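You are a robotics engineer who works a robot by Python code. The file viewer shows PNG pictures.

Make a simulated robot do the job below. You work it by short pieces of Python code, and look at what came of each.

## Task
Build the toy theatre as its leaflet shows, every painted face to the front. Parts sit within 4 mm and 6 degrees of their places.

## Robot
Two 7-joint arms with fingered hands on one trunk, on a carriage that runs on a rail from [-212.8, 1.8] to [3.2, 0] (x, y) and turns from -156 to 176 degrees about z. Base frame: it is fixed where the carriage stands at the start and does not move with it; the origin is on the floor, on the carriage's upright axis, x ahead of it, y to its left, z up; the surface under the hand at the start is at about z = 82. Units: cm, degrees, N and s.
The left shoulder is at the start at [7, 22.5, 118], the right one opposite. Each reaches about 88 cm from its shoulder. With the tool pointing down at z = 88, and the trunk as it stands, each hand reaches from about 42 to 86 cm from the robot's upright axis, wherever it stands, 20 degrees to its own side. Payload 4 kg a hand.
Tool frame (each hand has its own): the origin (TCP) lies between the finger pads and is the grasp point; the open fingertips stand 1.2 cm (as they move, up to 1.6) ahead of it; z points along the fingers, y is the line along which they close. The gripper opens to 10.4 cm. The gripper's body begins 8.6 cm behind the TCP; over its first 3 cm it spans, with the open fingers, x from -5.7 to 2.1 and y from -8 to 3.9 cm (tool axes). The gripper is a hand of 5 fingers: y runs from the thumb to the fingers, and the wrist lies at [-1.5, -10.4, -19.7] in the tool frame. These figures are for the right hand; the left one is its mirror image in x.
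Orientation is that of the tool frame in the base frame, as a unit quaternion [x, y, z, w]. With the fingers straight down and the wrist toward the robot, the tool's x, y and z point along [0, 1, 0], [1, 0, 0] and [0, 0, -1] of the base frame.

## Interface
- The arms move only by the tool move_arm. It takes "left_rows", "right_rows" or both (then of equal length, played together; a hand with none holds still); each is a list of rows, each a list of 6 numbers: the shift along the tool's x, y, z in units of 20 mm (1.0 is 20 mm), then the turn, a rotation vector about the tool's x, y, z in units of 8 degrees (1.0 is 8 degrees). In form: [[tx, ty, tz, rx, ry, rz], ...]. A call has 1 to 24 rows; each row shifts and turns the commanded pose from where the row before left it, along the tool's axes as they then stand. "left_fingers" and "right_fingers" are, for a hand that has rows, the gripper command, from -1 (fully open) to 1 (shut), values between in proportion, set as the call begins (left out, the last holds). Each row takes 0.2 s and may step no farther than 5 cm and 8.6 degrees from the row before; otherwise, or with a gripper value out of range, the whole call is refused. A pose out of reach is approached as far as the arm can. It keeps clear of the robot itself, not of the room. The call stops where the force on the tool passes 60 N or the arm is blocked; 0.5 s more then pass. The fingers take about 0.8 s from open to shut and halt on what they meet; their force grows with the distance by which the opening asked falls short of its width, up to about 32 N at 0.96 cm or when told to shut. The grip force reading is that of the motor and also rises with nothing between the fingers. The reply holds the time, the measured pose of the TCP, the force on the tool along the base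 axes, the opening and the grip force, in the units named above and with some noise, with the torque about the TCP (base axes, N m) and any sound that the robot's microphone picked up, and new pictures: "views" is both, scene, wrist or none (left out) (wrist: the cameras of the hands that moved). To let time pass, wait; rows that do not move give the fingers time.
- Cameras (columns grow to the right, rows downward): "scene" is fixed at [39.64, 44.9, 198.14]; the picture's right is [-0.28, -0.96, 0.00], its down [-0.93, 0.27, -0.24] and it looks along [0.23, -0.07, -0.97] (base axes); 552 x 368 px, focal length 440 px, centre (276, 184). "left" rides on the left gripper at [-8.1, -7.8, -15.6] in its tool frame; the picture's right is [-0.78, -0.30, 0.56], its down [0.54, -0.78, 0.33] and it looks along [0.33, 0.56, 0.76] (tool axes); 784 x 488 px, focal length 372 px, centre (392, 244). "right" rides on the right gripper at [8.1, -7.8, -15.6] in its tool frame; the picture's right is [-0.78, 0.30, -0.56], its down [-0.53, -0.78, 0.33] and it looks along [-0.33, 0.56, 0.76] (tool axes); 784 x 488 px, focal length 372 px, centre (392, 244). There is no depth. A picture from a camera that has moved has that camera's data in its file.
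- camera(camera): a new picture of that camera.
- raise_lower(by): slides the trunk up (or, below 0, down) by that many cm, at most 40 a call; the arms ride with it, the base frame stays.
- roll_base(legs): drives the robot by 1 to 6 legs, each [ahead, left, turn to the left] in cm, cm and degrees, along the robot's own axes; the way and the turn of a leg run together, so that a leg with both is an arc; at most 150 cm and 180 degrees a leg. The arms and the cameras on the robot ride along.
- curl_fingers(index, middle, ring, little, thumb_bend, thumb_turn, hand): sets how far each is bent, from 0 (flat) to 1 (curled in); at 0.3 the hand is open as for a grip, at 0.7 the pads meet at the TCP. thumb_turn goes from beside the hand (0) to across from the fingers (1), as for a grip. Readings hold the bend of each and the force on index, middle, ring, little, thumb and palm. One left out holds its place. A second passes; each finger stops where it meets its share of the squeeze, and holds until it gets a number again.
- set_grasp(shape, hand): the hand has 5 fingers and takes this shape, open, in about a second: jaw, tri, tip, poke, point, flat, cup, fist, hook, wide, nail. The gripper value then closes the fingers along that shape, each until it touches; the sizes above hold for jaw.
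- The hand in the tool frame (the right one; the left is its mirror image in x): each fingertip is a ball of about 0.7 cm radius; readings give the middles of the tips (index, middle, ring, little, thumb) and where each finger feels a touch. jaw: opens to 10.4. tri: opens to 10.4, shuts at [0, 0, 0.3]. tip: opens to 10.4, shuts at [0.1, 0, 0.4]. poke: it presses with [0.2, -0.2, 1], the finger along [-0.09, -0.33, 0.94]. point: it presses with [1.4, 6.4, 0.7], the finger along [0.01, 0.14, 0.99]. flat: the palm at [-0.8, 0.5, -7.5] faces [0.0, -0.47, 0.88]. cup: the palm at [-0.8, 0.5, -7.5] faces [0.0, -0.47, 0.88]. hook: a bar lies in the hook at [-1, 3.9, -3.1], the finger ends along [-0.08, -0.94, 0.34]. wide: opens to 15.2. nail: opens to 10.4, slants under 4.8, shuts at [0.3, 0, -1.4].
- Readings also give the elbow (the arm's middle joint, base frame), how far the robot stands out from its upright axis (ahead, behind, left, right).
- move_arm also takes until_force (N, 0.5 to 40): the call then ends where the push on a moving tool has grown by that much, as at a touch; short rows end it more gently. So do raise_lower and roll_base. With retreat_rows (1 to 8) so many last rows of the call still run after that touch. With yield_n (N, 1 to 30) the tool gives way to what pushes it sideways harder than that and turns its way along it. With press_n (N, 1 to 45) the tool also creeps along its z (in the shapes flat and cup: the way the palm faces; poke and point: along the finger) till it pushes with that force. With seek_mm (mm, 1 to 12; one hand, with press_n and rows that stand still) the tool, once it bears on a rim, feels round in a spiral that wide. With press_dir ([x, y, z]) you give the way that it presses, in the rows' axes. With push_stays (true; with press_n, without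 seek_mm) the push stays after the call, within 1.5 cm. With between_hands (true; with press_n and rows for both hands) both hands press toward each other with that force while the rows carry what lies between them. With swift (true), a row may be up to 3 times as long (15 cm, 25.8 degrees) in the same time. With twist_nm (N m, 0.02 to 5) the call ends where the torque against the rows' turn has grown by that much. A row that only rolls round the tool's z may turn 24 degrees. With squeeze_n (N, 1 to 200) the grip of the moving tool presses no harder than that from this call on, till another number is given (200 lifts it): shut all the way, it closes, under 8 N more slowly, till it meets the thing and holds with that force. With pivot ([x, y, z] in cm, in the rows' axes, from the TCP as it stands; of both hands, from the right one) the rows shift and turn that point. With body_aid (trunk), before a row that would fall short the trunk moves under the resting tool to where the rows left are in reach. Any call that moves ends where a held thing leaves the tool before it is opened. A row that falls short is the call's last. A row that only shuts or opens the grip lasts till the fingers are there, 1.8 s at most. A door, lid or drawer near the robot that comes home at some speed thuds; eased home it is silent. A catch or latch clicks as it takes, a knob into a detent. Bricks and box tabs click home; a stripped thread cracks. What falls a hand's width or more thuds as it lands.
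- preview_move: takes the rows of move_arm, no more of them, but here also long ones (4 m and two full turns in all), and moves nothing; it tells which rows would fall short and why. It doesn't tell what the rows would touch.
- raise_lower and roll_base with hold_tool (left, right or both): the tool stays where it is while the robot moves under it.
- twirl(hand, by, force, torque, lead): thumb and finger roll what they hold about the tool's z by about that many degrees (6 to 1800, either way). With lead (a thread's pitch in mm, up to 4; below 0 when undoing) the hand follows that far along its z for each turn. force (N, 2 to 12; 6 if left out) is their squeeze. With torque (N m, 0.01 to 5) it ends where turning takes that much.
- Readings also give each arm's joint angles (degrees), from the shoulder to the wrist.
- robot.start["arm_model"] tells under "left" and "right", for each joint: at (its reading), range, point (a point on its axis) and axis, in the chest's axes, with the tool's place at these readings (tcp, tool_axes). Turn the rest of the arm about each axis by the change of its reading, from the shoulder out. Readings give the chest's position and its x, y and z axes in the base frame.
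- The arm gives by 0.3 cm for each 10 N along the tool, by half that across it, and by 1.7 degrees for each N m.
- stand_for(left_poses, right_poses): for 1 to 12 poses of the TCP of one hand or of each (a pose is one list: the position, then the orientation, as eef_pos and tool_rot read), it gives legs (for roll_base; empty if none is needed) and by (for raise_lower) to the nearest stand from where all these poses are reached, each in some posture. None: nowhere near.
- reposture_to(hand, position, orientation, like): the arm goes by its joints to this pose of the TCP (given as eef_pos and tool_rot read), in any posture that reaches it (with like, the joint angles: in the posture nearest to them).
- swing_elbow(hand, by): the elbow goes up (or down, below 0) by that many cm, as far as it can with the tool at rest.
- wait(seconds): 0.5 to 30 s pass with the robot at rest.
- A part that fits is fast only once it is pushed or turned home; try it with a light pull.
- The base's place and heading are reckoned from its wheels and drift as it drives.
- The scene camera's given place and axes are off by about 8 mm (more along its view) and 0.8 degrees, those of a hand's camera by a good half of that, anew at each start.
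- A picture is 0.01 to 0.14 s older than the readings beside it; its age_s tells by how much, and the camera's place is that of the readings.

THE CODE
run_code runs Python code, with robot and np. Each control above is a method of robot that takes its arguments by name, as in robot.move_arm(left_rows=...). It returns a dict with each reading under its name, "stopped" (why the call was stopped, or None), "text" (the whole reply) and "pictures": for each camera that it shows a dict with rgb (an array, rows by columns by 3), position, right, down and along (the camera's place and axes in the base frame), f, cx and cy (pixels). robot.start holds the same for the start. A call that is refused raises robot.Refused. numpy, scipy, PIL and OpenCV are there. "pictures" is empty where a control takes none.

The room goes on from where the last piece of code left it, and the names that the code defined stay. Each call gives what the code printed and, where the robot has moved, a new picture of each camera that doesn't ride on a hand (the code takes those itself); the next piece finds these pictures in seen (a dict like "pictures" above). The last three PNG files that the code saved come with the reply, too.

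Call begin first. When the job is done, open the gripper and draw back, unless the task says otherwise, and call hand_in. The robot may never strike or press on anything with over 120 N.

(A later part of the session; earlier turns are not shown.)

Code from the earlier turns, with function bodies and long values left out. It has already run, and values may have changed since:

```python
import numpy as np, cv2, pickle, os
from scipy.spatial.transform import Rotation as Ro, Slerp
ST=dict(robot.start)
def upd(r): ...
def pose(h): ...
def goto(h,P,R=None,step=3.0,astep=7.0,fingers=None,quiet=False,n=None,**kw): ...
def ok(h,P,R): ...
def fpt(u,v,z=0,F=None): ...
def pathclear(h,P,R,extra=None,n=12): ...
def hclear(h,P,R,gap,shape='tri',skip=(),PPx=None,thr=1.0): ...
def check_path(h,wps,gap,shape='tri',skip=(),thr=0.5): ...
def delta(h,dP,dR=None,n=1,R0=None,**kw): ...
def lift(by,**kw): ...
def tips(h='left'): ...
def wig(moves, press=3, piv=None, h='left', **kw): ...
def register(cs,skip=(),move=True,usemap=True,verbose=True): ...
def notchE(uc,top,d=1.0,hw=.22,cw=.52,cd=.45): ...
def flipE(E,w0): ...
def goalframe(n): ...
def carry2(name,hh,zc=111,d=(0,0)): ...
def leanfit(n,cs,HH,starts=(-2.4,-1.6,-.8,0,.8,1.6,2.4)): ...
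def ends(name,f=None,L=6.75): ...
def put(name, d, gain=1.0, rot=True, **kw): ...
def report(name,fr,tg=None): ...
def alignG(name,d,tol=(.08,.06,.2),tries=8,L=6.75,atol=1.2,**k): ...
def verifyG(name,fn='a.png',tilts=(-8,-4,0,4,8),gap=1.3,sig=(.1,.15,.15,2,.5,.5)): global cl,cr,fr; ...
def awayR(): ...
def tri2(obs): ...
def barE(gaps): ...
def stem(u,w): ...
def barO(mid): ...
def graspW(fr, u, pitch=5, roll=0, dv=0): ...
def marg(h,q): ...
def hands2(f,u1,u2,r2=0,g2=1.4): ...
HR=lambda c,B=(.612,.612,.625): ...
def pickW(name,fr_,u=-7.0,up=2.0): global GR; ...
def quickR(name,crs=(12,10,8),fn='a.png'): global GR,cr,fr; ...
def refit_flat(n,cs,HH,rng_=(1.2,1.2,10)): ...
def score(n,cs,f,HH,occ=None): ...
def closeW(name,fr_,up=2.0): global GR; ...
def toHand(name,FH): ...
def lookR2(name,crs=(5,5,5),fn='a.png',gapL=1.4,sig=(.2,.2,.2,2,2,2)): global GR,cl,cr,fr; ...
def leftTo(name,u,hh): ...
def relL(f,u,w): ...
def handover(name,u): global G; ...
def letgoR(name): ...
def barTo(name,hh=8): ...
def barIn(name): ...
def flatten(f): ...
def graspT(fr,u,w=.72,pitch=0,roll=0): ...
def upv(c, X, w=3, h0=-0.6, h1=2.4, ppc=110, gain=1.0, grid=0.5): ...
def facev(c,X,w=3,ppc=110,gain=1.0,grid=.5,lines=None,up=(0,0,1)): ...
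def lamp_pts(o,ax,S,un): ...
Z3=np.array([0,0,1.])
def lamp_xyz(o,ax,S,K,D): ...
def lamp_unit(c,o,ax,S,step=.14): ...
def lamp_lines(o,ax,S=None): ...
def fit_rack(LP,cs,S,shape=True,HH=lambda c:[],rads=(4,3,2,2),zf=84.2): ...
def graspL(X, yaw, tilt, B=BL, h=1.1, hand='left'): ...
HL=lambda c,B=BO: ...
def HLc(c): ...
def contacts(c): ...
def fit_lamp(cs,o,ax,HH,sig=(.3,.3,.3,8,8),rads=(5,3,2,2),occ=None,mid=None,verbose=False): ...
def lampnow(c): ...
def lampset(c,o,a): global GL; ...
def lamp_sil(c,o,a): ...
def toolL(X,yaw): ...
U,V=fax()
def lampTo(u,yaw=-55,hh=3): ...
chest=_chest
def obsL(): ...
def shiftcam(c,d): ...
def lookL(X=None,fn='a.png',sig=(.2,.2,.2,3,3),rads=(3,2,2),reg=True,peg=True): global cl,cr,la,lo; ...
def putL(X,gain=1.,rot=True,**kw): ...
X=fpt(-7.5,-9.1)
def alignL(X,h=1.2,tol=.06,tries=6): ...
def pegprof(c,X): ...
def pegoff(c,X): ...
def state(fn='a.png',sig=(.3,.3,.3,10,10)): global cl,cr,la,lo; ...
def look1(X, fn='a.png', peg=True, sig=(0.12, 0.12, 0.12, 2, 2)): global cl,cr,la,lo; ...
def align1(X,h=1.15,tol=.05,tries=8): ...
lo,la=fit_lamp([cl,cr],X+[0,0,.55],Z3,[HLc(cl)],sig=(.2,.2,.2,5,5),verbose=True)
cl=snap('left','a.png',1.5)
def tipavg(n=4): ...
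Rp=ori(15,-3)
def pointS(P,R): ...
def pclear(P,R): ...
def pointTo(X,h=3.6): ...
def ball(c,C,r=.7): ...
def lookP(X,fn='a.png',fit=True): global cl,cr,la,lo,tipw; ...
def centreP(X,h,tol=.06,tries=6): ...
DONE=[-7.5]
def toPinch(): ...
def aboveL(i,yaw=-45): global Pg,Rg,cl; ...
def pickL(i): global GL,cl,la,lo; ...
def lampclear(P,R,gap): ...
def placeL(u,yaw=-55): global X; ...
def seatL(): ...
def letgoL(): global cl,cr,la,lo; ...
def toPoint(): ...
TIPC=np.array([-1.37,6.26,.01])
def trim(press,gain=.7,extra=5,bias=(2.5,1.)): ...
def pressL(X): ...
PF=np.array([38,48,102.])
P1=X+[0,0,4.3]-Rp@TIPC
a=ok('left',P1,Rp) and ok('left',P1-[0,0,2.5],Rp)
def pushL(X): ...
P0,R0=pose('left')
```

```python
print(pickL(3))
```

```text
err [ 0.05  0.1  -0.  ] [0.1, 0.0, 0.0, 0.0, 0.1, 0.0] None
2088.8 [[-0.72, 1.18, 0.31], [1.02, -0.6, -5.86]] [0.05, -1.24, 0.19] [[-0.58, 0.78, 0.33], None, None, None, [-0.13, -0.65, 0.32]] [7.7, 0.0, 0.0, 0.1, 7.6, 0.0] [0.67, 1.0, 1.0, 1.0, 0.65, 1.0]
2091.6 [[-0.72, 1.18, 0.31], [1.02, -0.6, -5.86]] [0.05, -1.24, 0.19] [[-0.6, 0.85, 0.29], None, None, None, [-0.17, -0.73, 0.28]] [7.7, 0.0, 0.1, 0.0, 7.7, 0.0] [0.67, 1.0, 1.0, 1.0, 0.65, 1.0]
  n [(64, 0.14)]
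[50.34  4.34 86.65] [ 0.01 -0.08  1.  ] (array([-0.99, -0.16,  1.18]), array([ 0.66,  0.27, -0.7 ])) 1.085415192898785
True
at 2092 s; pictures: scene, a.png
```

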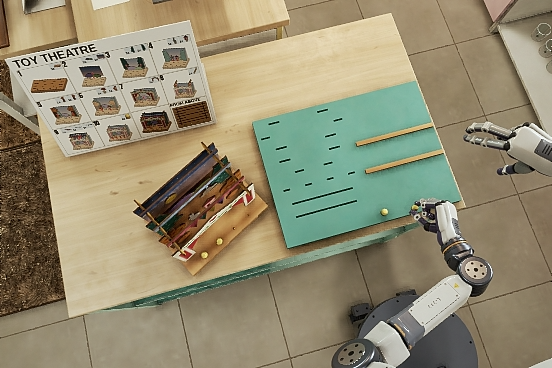

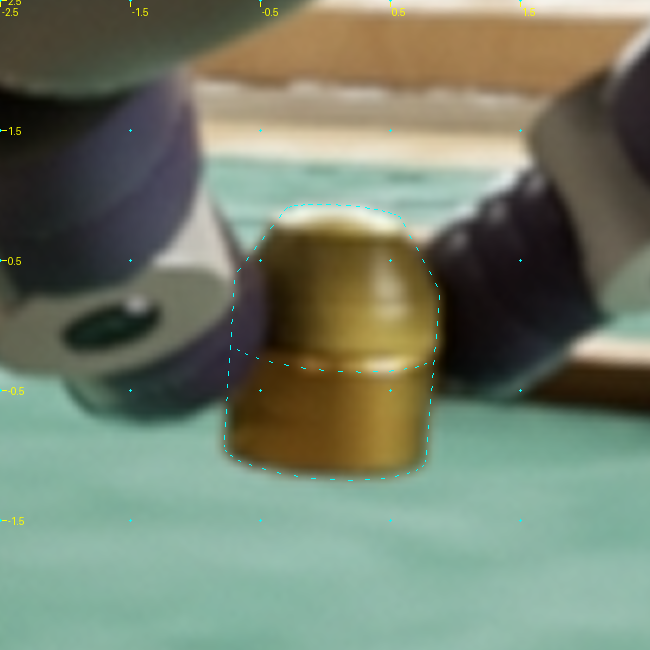

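```python
a=placeL(2.5);print(a)
if a:
    import shutil;shutil.copy('a.png','b.png');seatL()
```

```text
clear lamps 1.63 1.05 {}
close {}
2099.9 [[-0.72, 1.18, 0.31], [1.02, -0.6, -5.86]] [0.05, -1.24, 0.19] [[-0.54, 0.74, 0.29], None, None, None, [-0.14, -0.81, 0.2]] [7.7, 0.0, 0.1, 0.0, 7.7, 0.0] [0.67, 1.0, 1.0, 1.0, 0.65, 1.0]
[16.1, 68.9, -56.6, 78.1, -114.2, -17.8, 139.7] [15.43, 53.66, 122.3]
[60.5, -7.1, -107.2, 53.8, 98.5, 20.9, -29.4]
peg [(0.04, 0.27), (-0.05, 0.25)] lamp [ 2.26 -9.19  3.17] tilt u,v [ 8.3 -1.1] GL [-0.98 -0.35  1.14] [ 0.6   0.39 -0.7 ]
peg [(-0.0, 0.27), (-0.03, 0.2)] lamp [ 2.52 -9.15  1.52] tilt u,v [-3.5 -0.8] GL [-0.96 -0.3   1.12] [ 0.61  0.33 -0.72]
peg [(0.03, 0.24), (-0.04, 0.2)] lamp [ 2.56 -9.17  1.28] tilt u,v [-0.4 -0.4] GL [-0.95 -0.27  1.16] [ 0.61  0.35 -0.72]
peg [(-0.05, 0.3), (-0.04, 0.17)] lamp [ 2.46 -9.1   1.06] tilt u,v [-0.1  0.6] GL [-0.99 -0.34  1.04] [ 0.62  0.35 -0.7 ]
peg [(-0.08, 0.3), (-0.04, 0.17)] lamp [ 2.46 -9.08  1.06] tilt u,v [-0.3  0.7] GL [-0.98 -0.33  1.07] [ 0.62  0.35 -0.7 ]
True
moved [ 0.08  0.   -0.18] F [-0.69  0.26  2.44] M [-0.02 -0.02  0.03] None
peg [] lamp [ 2.52 -9.2   0.71] tilt u,v [-1.5  0. ] GL [-0.94 -0.28  0.99] [ 0.62  0.33 -0.71]
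F [-0.3  0.6  2.4]
2112.3 [[-0.72, 1.18, 0.31], [1.02, -0.6, -5.86]] [0.23, -1.21, 0.15] [[-0.48, 0.91, 0.32], None, None, None, [-0.01, -0.64, 0.19]] [7.9, 0.0, 0.1, 0.0, 7.9, 0.0] [0.67, 1.0, 1.0, 1.0, 0.65, 1.0]
at 2112 s; pictures: scene, b.png, a.png
```

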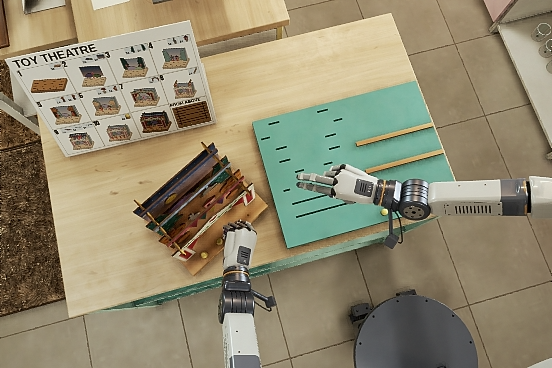

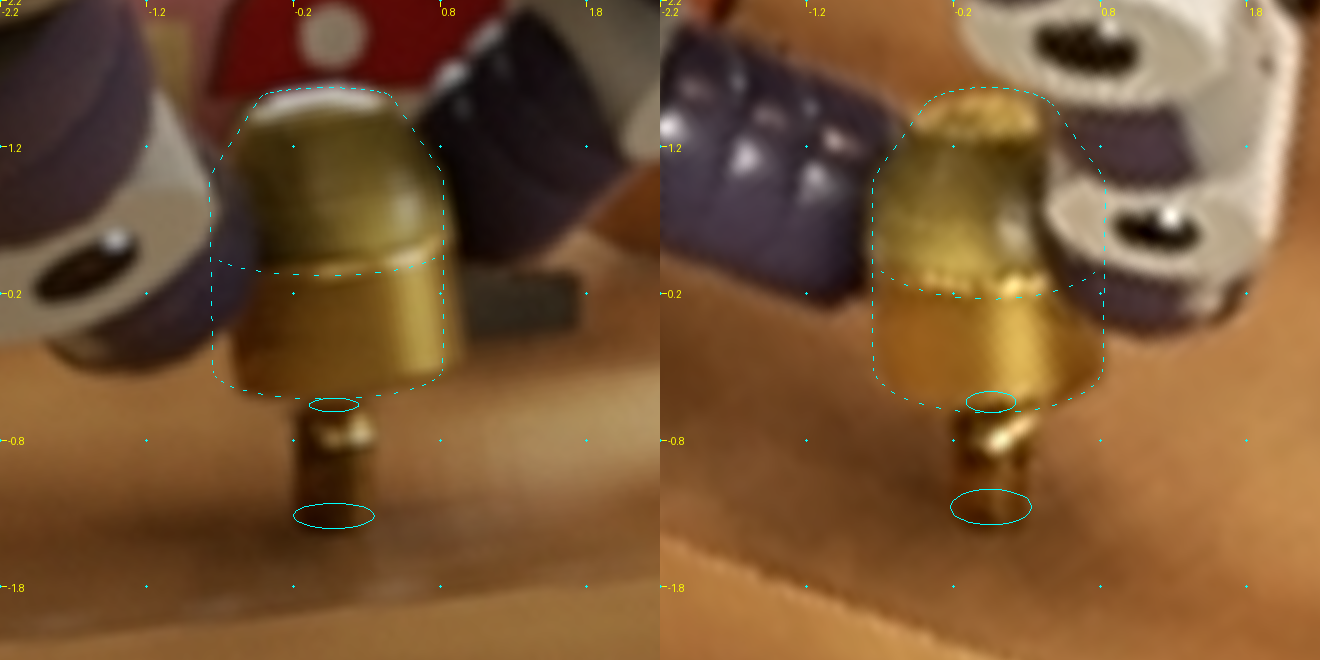

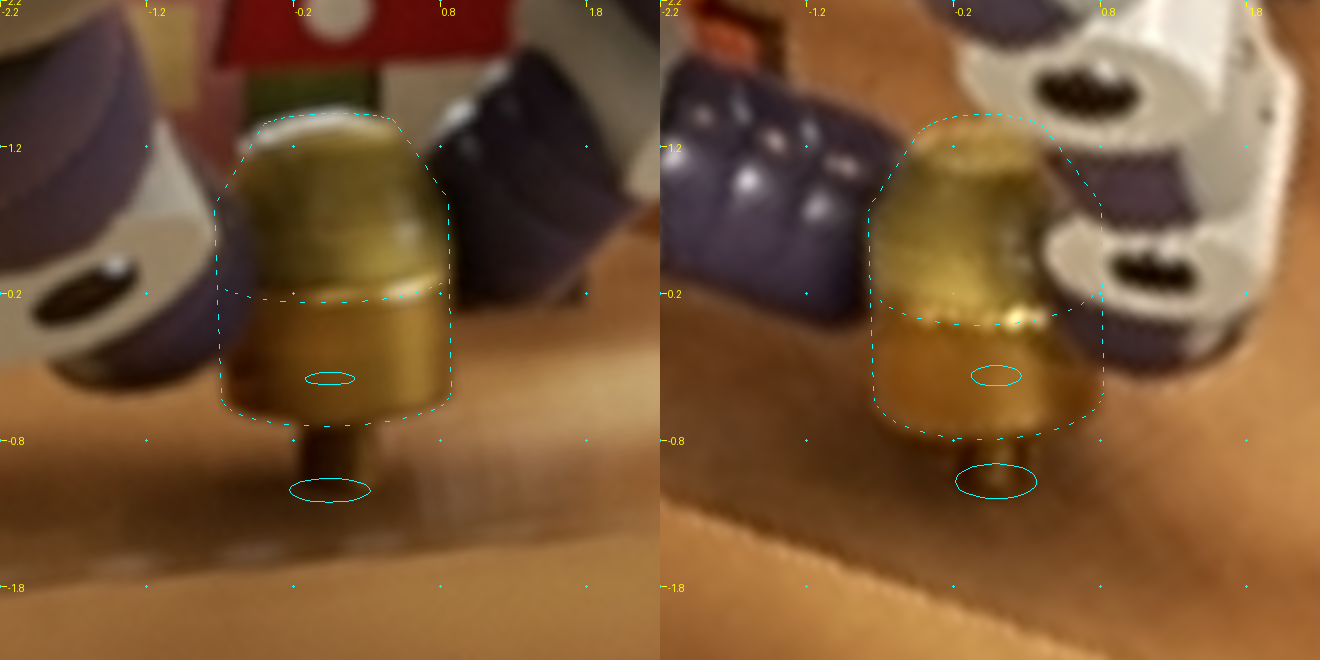

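```python
print(letgoL())
```

```text
2113.5 [[-0.56, 2.13, 0.48], [1.02, -0.6, -5.86]] [0.14, -2.17, 0.29] [[-0.48, 0.91, 0.32], None, None, None, [-0.01, -0.64, 0.19]] [0.0, 0.0, 0.0, 0.0, 0.1, 0.1] [0.6, 1.0, 1.0, 1.0, 0.58, 1.0]
None
  n [(88, 0.29), (87, 0.27)]
[ 2.54 -9.18  0.66] [-3.88 -1.04]
True
at 2116 s; pictures: scene, b.png, a.png
```

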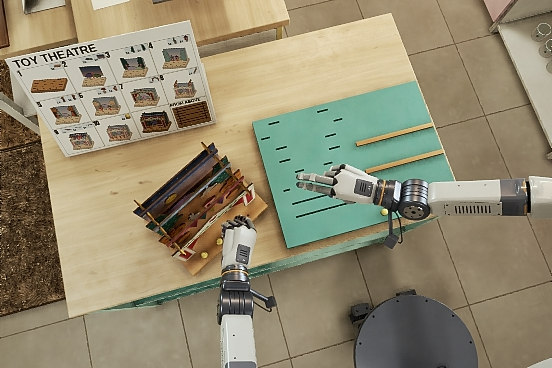

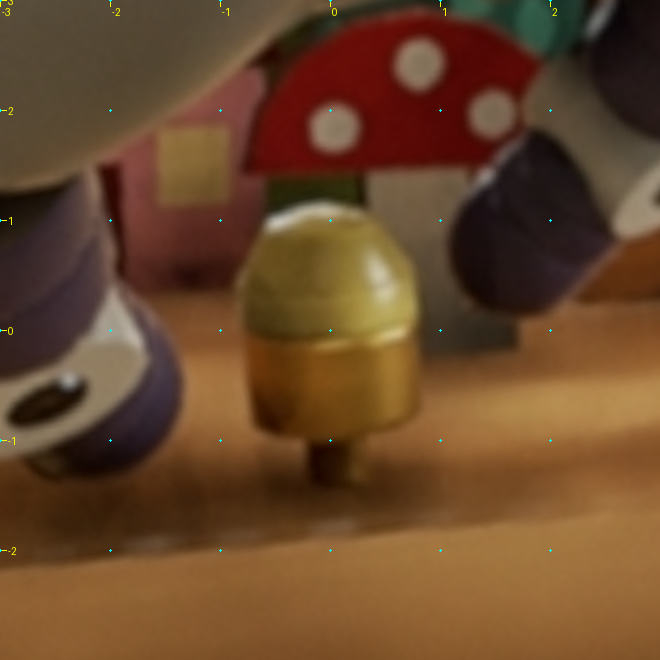

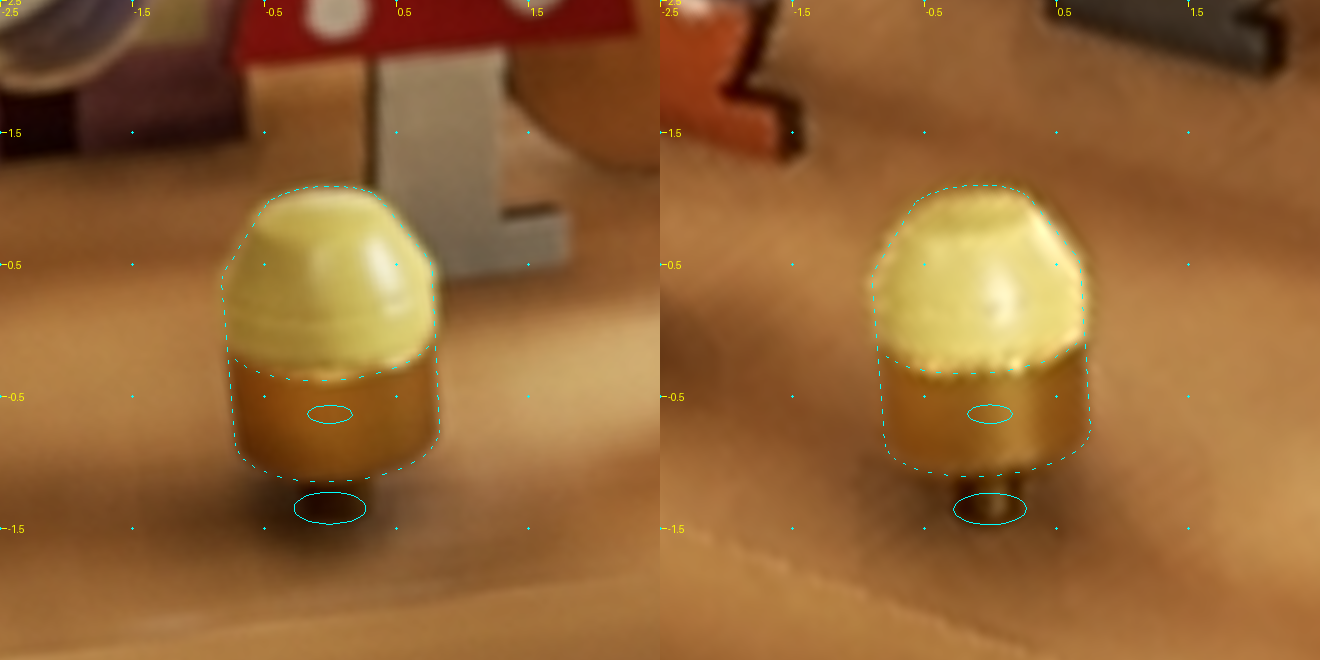

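```python
def toPoint():
    P0,R0=pose('left');goto('left',P0-V*6+[0,0,5],R0,step=1.5,quiet=True)
    for P,R in[(np.array([42,48,98.]),R0),(np.array([41,48,98.]),Rp)]:
        pc=pathclear('left',P,R,None)
        if pc.min()<1.5 or not ok('left',P,R):print(pc);return False
        goto('left',P,R,step=2,astep=5,quiet=True)
    upd(robot.set_grasp(shape='point',hand='left'));upd(robot.wait(seconds=1));print(ST['left_fingertips'][0],ST['left_joint angles']);return abs(ST['left_fingertips'][0][1]-6.27)<.2
def overP(X):
    pc=pathclear('left',X+[0,0,3]-Rp@TIPC,Rp,None);print('arms',pc)
    if pc[1]<2.5 or not pointTo(X):return False
    lookP(X,fn=None);centreP(X,3.5,tol=.1,tries=5);return True
if toPoint() and overP(X): print(pushL(X))
```

```text
[-1.43, 6.33, 0.01] [-17.8, 111.1, -35.0, 120.0, 10.4, -25.2, 110.1]
arms [-0.93 13.1 ]
clear 3.24
NO [51.87 49.72 89.03] left hand would fall short: row 8, 9, 10, 11, 12 (row 8: joint 1 at its end (1 is at the shoulder); short by 0.6 cm and 0.0 degrees; another posture of the arm reaches the last pose; with body_aid the robot looks for a place from which the rows are in reach)
at 2127 s; pictures: scene
```

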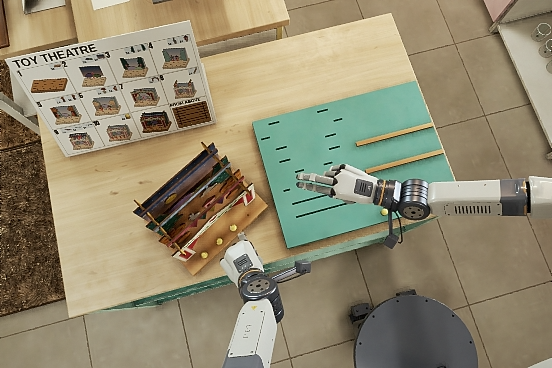

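```python
def fixposture():
    for i in range(3):
        q=ST['left_joint angles'];print(q)
        if q[1]<80 or q[0]>10:return True
        upd(robot.swing_elbow(hand='left',by=-14));print('swung',ST['left_joint angles'])
        P=PF if np.linalg.norm(pose('left')[0]-PF)>2 else np.array([43,48,96.])
        if not ok('left',P,Rp):return False
        goto('left',P,Rp,quiet=True)
    return False
if fixposture() and overP(X): print(pushL(X))
```

```text
[-59.4, 109.3, 7.6, 104.7, 19.7, -24.6, 103.2]
swung [-65.4, 102.2, 19.6, 104.8, 28.4, -27.9, 87.2]
[-48.5, 52.7, 41.9, 126.8, 48.6, -63.4, 27.2]
arms [-2.2  11.28]
clear 3.24
settled err [-0.07 -0.1  -0.07]
[-4.1, 55.1, -6.8, 91.8, 39.4, -50.3, 27.2]
tip [ 2.58 -9.08  4.24] in tool [-1.43  6.33  0.01] lamp [ 2.49 -9.13  0.63] [-3.8 -1.7] F [ 0.  -0.1 -0.1] [-0.48, 0.91, 0.32]
tip [ 2.63 -9.18  3.6 ] in tool [-1.43  6.33  0.01] lamp [ 2.6  -9.22  0.71] [-3.  -3.1] F [-0.5  0.   0. ] [-0.48, 0.91, 0.32]
tip [ 2.62 -9.18  3.6 ] in tool [-1.43  6.33  0.01] lamp [ 2.6  -9.24  0.74] [-3.1 -3.6] F [-0.1  0.2  0. ] [-0.48, 0.91, 0.32]
tip [ 2.5  -9.2   3.12] in tool [-1.43  6.33  0.01] lamp [ 2.49 -9.17  0.67] [-1.1 -3.9] F [-0.3  0.5  1.4] [-1.48, 6.32, 0.46]
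moved [-0.01  0.24 -0.12] F [-0.14 -0.05  3.24] M [ 0.2  -0.13  0.  ] None
tip [ 2.59 -8.92  3.  ] in tool [-1.38  6.34 -0.05] lamp [ 2.49 -9.14  0.59] [2.8 2.8] F [-0.1  0.3  3.1] [-1.32, 6.3, 0.47]
moved [ 0.05  0.04 -0.26] F [0.13 0.23 5.95] M [ 0.34 -0.13 -0.03] None
tip [ 2.61 -8.96  2.84] in tool [-1.42  6.29 -0.04] lamp [ 2.45 -9.16  0.46] [4.3 3.1] F [-0.   0.7  5.6] [-1.49, 6.23, 0.47]
moved [ 0.05 -0.06 -0.11] F [0.15 0.53 8.46] M [ 0.56 -0.27 -0.01] None
tip [ 2.7  -8.99  2.73] in tool [-1.4  6.3  0. ] lamp [ 2.54 -9.22  0.44] [4.  3.1] F [-0.1 -0.2 10.1] [-1.43, 6.13, 0.35]
moved [-0.03 -0.08 -0.43] F [-0.21 -0.7  11.65] M [ 0.77 -0.35  0.02] None
tip [ 2.57 -9.18  2.37] in tool [-1.35  6.18 -0.02] lamp [ 2.48 -9.1  -0.02] [ 2.5 -0.7] F [-0.7 -2.  13. ] [-1.36, 6.32, 0.33]
moved [0.02 0.02 0.11] F [-0.65 -0.03  8.48] M [ 0.33 -0.12  0.  ] None
tip [ 2.48 -9.46  4.45] in tool [-1.43  6.15 -0.05] lamp [ 2.49 -9.21  0.03] [1.4 0.2] F [-0.3 -0.   0. ] [-1.4, 6.3, 0.38]
True
at 2159 s; pictures: scene, a.png, b.png, c.png
```

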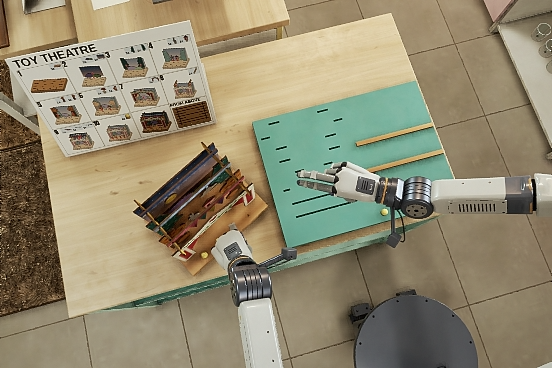

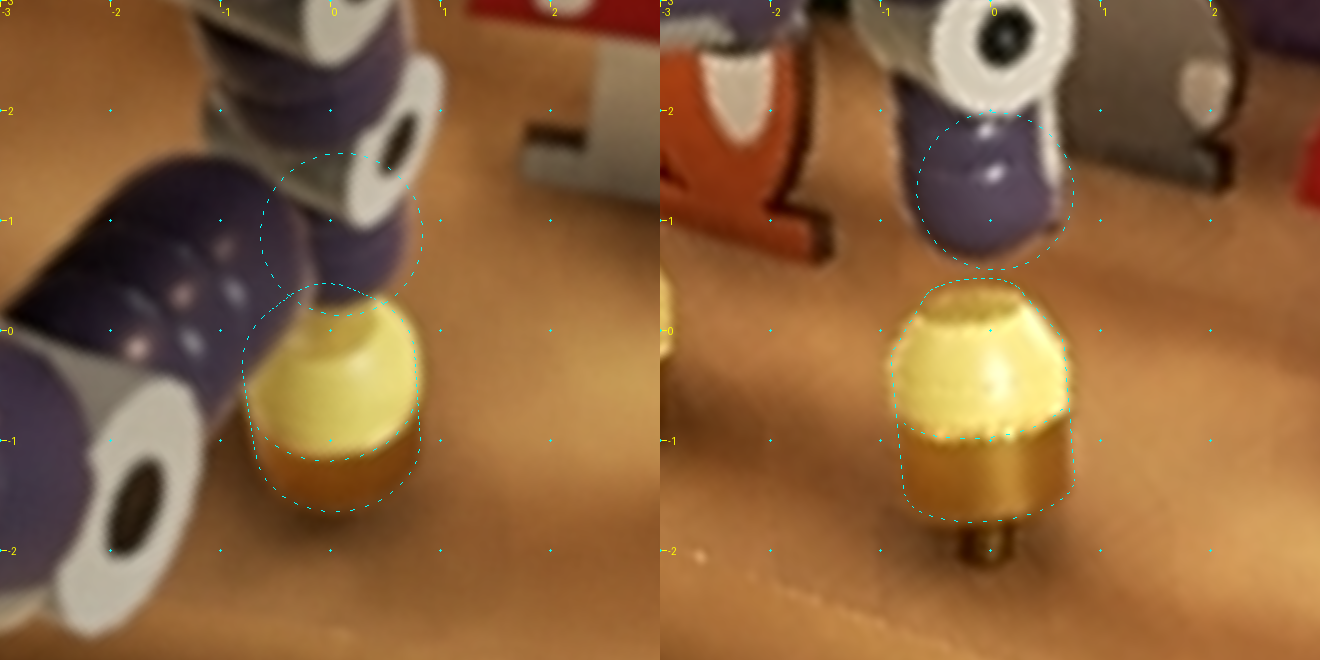

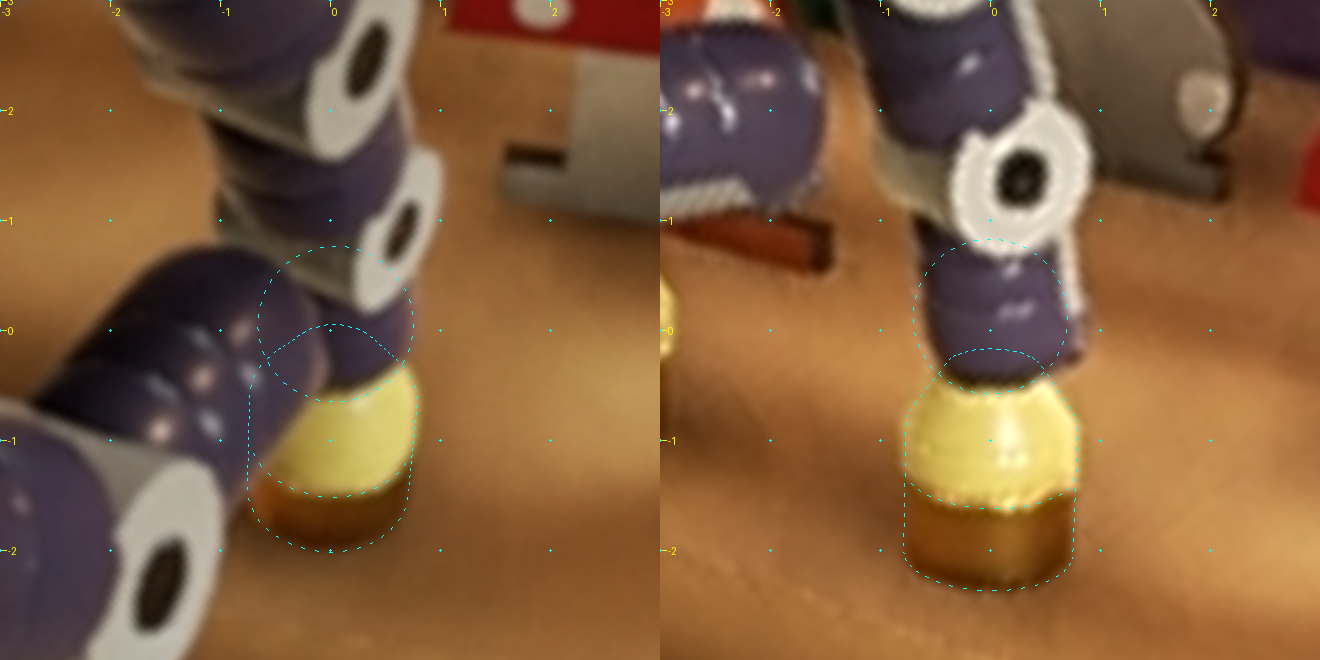

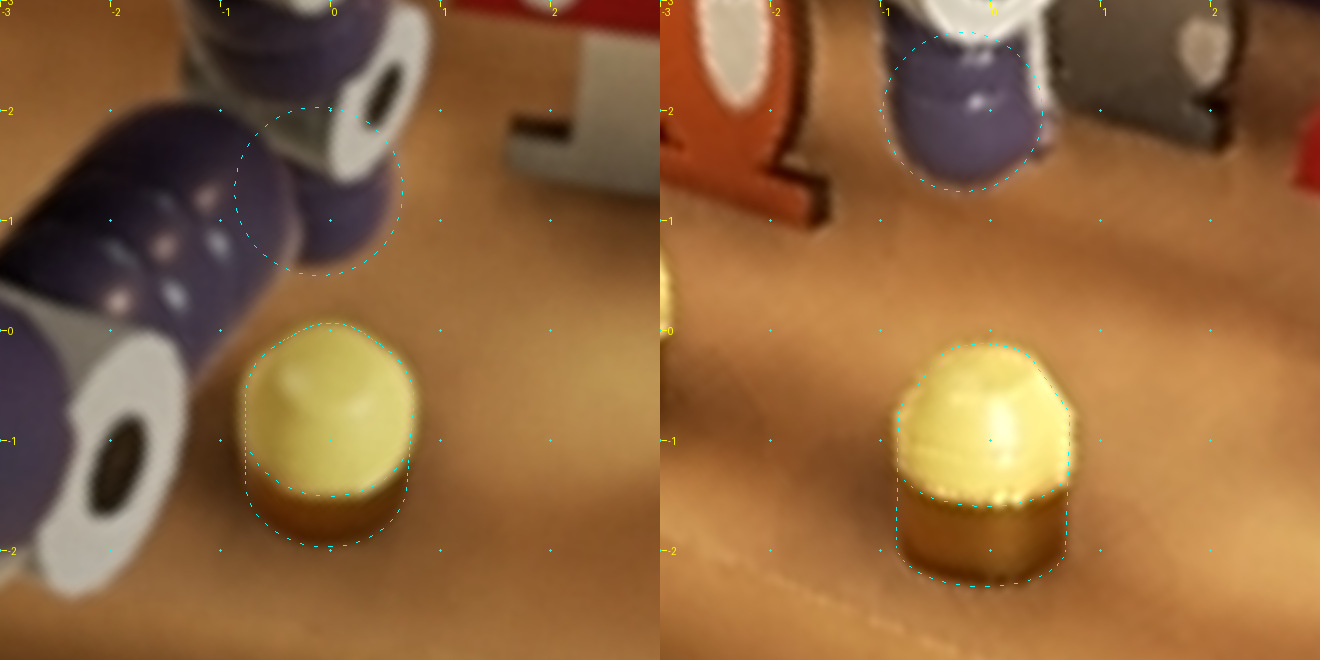

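```python
DONE.append(2.5)
P0,R0=pose('left');goto('left',P0-V*5+[0,0,6],R0,step=1.5,quiet=True)
awayR();toPinch();lift(134.7-chest()[0][2]);print(ST['left_joint angles'])
if aboveL(2):
    shutil.copy('a.png','b.png');print(pickL(2))
```

```text
2171.4 [[-0.59, 1.77, 0.43], [0.88, -0.66, -5.72]] [0.07, -1.67, 0.24] [[-1.4, 6.3, 0.38], None, None, None, None] [0.1, 0.0, 0.0, 0.1, 0.0, 0.0] [0.62, 1.0, 1.0, 1.0, 0.63, 1.0]
[-36.6, 63.2, 32.1, 120.7, 49.9, -65.3, 33.2]
[13.7, 29.4, -63.9, 109.1, -40.1, -67.7, 30.8]
[0.15 0.14 0.  ] [-0.   -0.01  0.  ]
settled err [-0.05  0.06 -0.03]
err [-0.04  0.06 -0.06] [0.0, 0.1, 0.0, 0.0, 0.0, 0.0] None
2189.1 [[-0.47, 1.29, 0.49], [0.88, -0.66, -5.72]] [0.01, -1.26, 0.32] [[-0.49, 0.86, 0.31], None, None, None, [-0.19, -0.7, 0.24]] [6.9, 0.0, 0.1, 0.1, 7.1, 0.1] [0.64, 1.0, 1.0, 1.0, 0.67, 1.0]
2191.7 [[-0.47, 1.29, 0.49], [0.88, -0.66, -5.72]] [0.01, -1.26, 0.32] [[-0.51, 0.91, 0.42], None, None, None, [-0.15, -0.71, 0.26]] [7.0, 0.1, 0.0, 0.1, 7.0, 0.0] [0.64, 1.0, 1.0, 1.0, 0.67, 1.0]
  n [(64, 0.22)]
[51.97 11.31 86.75] [-0.02 -0.04  1.  ] (array([-1.05, -0.04,  1.27]), array([ 0.68,  0.22, -0.7 ])) 1.1707508098117672
True
at 2192 s; pictures: scene, b.png, a.png
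```

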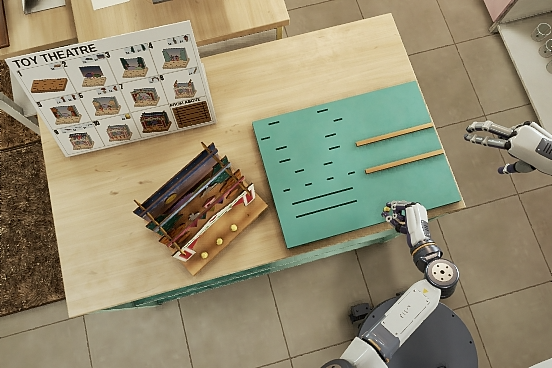

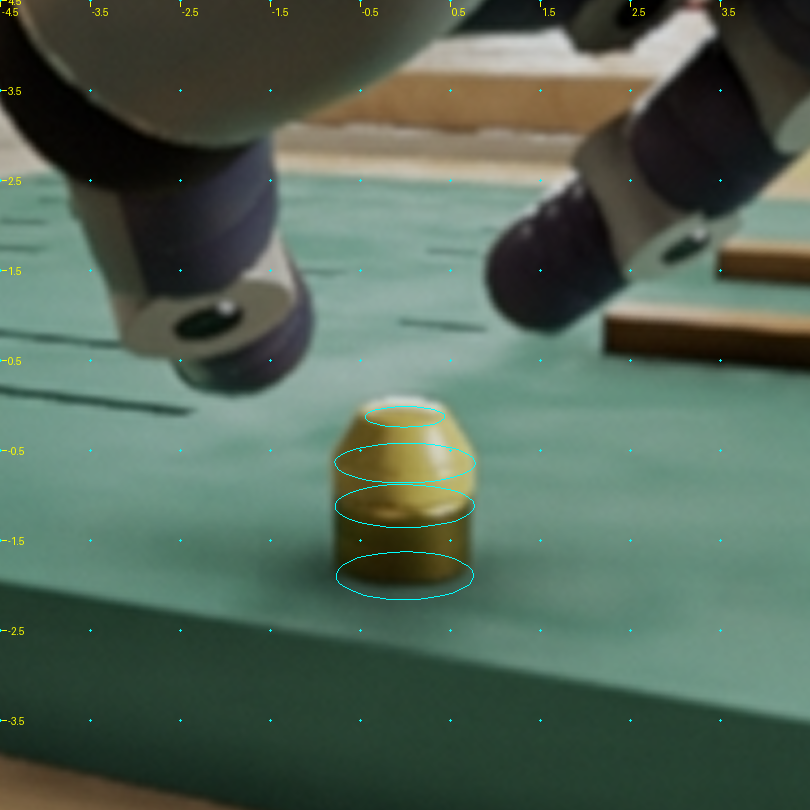

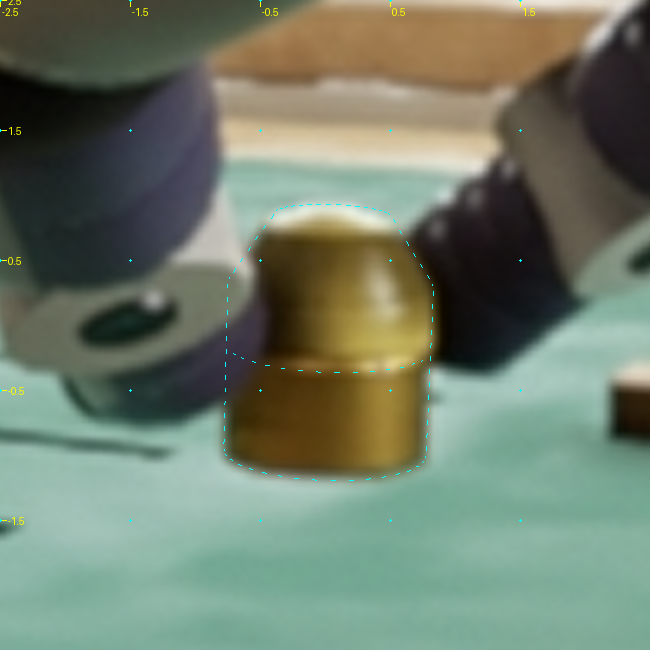

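```python
def putL(X,gain=1.,rot=True,**kw):
    P0,R0=cl['TP'],cl['TR'];w=np.cross(la,Z3);dR=Ro.from_rotvec(w*(gain if rot else 0)).as_matrix()
    P1=lo+(X-lo)*gain+dR@(P0-lo);hc=hclear('left',P1,dR@R0,.6,thr=.7)
    if hc: raise RuntimeError(str(hc))
    return delta('left',P1-P0,dR,n=max(3,int(np.linalg.norm(P1-P0)/.5)+1),R0=R0,**kw)
def placeL(u,yaw=-55):
    global X
    X=fpt(u,-9.1);P,R=toolL(X+[0,0,.5],yaw);print('clear lamps',lampclear(P,R,.3),lampclear(P,R,2.),hclear('left',P,R,1.5,thr=2))
    if not lampTo(u,yaw) or not obsL():return False
    lookL(X,fn='b.png',sig=(.2,.2,.2,1.5,1.5),rads=(4,2,2));putL(X+[0,0,1.6]);lookL(X,fn=None,sig=(.2,.2,.2,1.5,1.5))
    a=alignL(X,h=1.2,tol=.06,tries=8);lookL(X);return a
for yaw in(-55,-62,-68):
    P,R=toolL(fpt(7.5,-9.1,.6),yaw);print(yaw,hclear('left',P,R,1.,thr=3),lampclear(P,R,2.))
print(placeL(7.5,-62))
```

```text
-55 {'arch': (1.35, [4.6, 1.6, -4.3])} 0.99
-62 {'arch': (1.33, [4.6, 1.6, -4.3])} 0.79
-68 {'arch': (1.31, [4.6, 1.6, -4.3])} 0.58
clear lamps 1.37 0.78 {'arch': (1.33, [4.6, 1.6, -4.3])}
close {}
2199.0 [[-0.49, 1.45, 0.45], [0.88, -0.66, -5.72]] [-0.01, -1.06, 0.33] [[-0.47, 0.97, 0.32], None, None, None, [-0.26, -0.61, 0.39]] [7.0, 0.0, 0.0, 0.0, 7.0, 0.0] [0.64, 1.0, 1.0, 1.0, 0.67, 1.0]
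[-1.7, 47.2, -10.1, 78.6, -70.6, 18.0, 64.0] [11.69, 46.89, 112.04]
[60.4, -8.2, -108.0, 52.1, 97.6, 21.6, -27.6]
peg [(-0.05, 0.24), (-0.05, 0.23)] lamp [ 7.26 -9.28  3.04] tilt u,v [-0.7  0.5] GL [-1.13 -0.08  1.15] [ 0.69  0.21 -0.69]
peg [(-0.02, 0.26), (-0.05, 0.18)] lamp [ 7.57 -9.13  1.67] tilt u,v [-0.1 -0.1] GL [-1.1  -0.01  1.23] [ 0.69  0.21 -0.69]
peg [(0.04, 0.23), (-0.02, 0.17)] lamp [ 7.5  -9.09  1.31] tilt u,v [ 1.2 -0.2] GL [-1.13 -0.08  1.16] [ 0.69  0.23 -0.69]
peg [(-0.01, 0.22), (-0.03, 0.17)] lamp [ 7.5  -9.09  1.3 ] tilt u,v [ 1.5 -0.6] GL [-1.12 -0.08  1.17] [ 0.68  0.24 -0.69]
True
at 2207 s; pictures: scene, b.png, a.png
```

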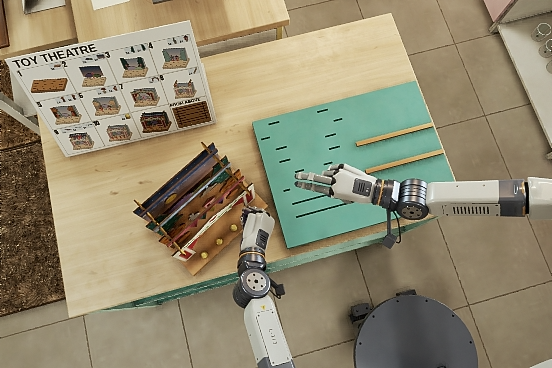

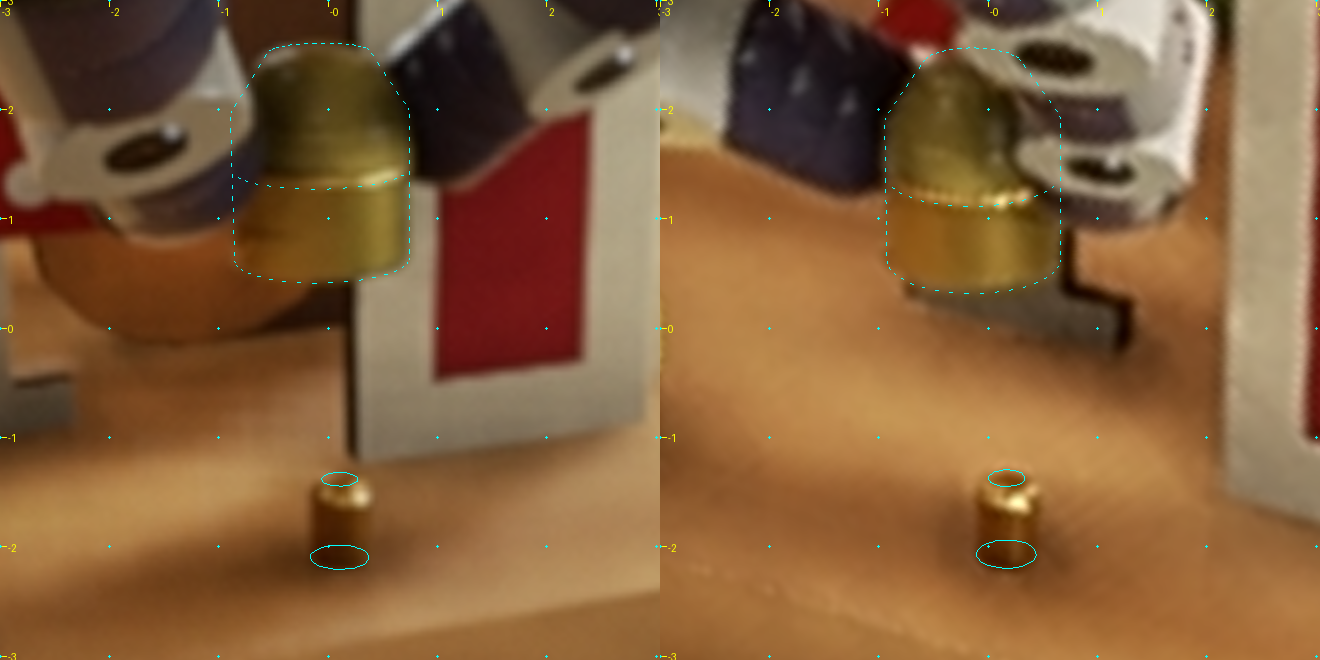

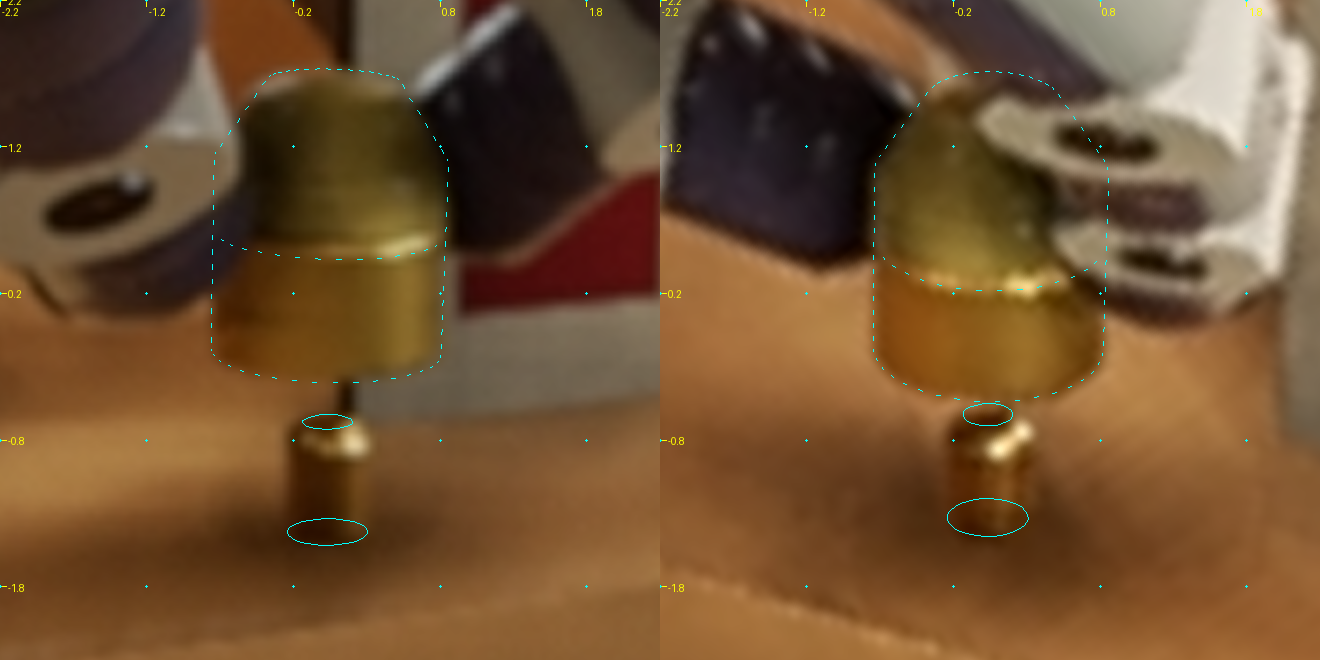

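```python
seatL();print(hclear('left',*pose('left'),1.5,thr=3),check_path('left',[pose('left'),(pose('left')[0]+[0,0,3.5],pose('left')[1]),(pose('left')[0]+[0,0,8.5]-V*6,pose('left')[1])],1.5,thr=2))
```

```text
moved [ 0.11 -0.11 -0.16] F [0.14 0.14 2.64] M [0. 0. 0.] None
peg [] lamp [ 7.48 -9.16  0.68] tilt u,v [ 2.7 -1.3] GL [-1.04 -0.09  1.06] [ 0.67  0.26 -0.7 ]
F [0.1 0.3 3.6]
2209.9 [[-0.49, 1.45, 0.45], [0.88, -0.66, -5.72]] [-0.01, -1.06, 0.33] [[-0.47, 1.01, 0.53], None, None, None, [-0.13, -0.58, 0.25]] [7.2, 0.0, 0.1, 0.0, 7.3, 0.0] [0.64, 1.0, 1.0, 1.0, 0.67, 1.0]
{'arch': (1.42, [4.6, 1.6, -4.3])} {'arch': (1.42, [4.6, 1.6, -4.3], [60.4, 45.7, 86.6]), 'rail2': (1.77, [3.2, 2.5, -4.2], [60.4, 45.7, 90.1])}
at 2210 s; pictures: scene, a.png
```

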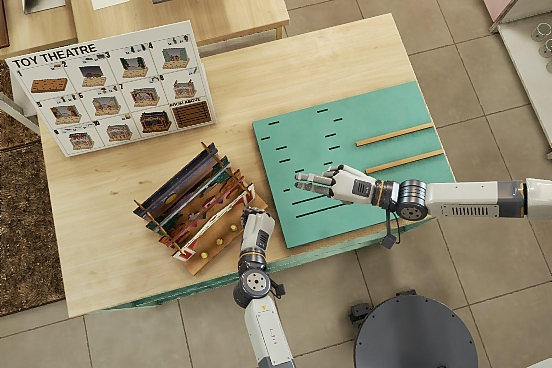

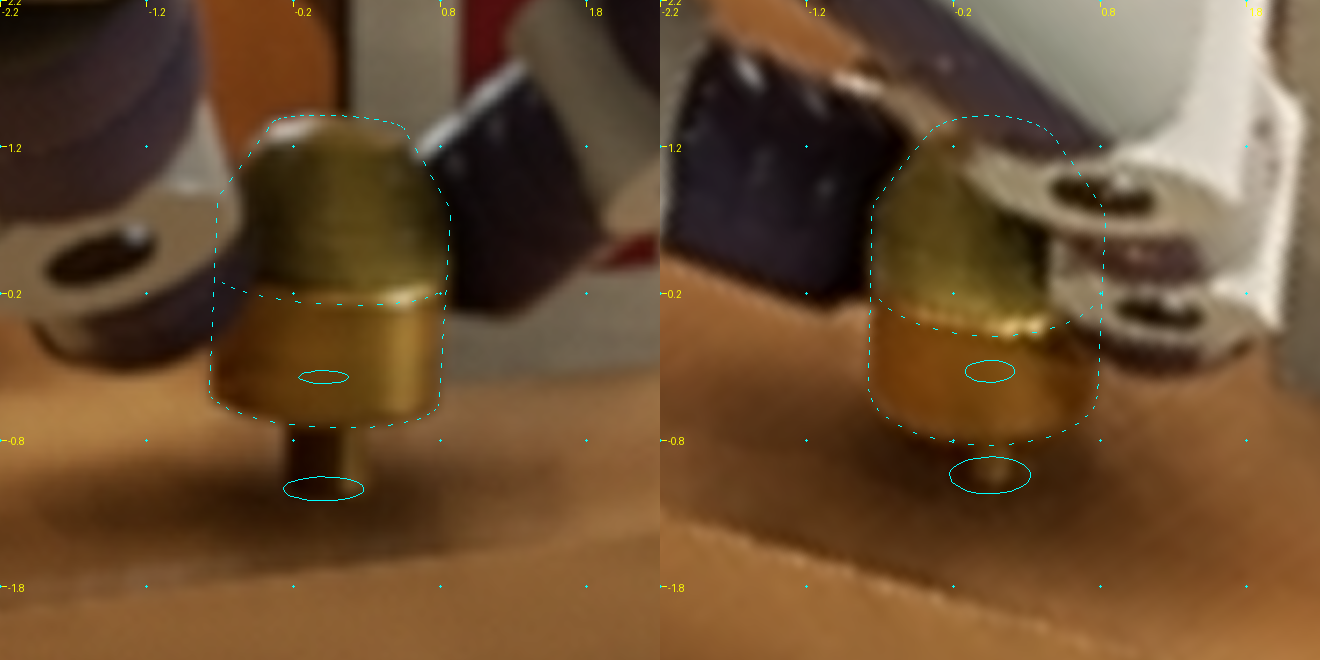

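```python
print(letgoL())
```

```text
2211.0 [[-0.59, 1.89, 0.41], [0.88, -0.66, -5.72]] [0.07, -2.02, 0.38] [[-0.47, 1.01, 0.53], None, None, None, [-0.13, -0.58, 0.25]] [0.1, 0.1, 0.1, 0.0, 0.0, 0.1] [0.6, 1.0, 1.0, 1.0, 0.61, 1.0]
None
  n [(88, 0.31), (88, 0.29)]
[ 7.49 -9.12  0.61] [ 1.12 -1.52]
True
at 2214 s; pictures: scene, b.png, a.png
```

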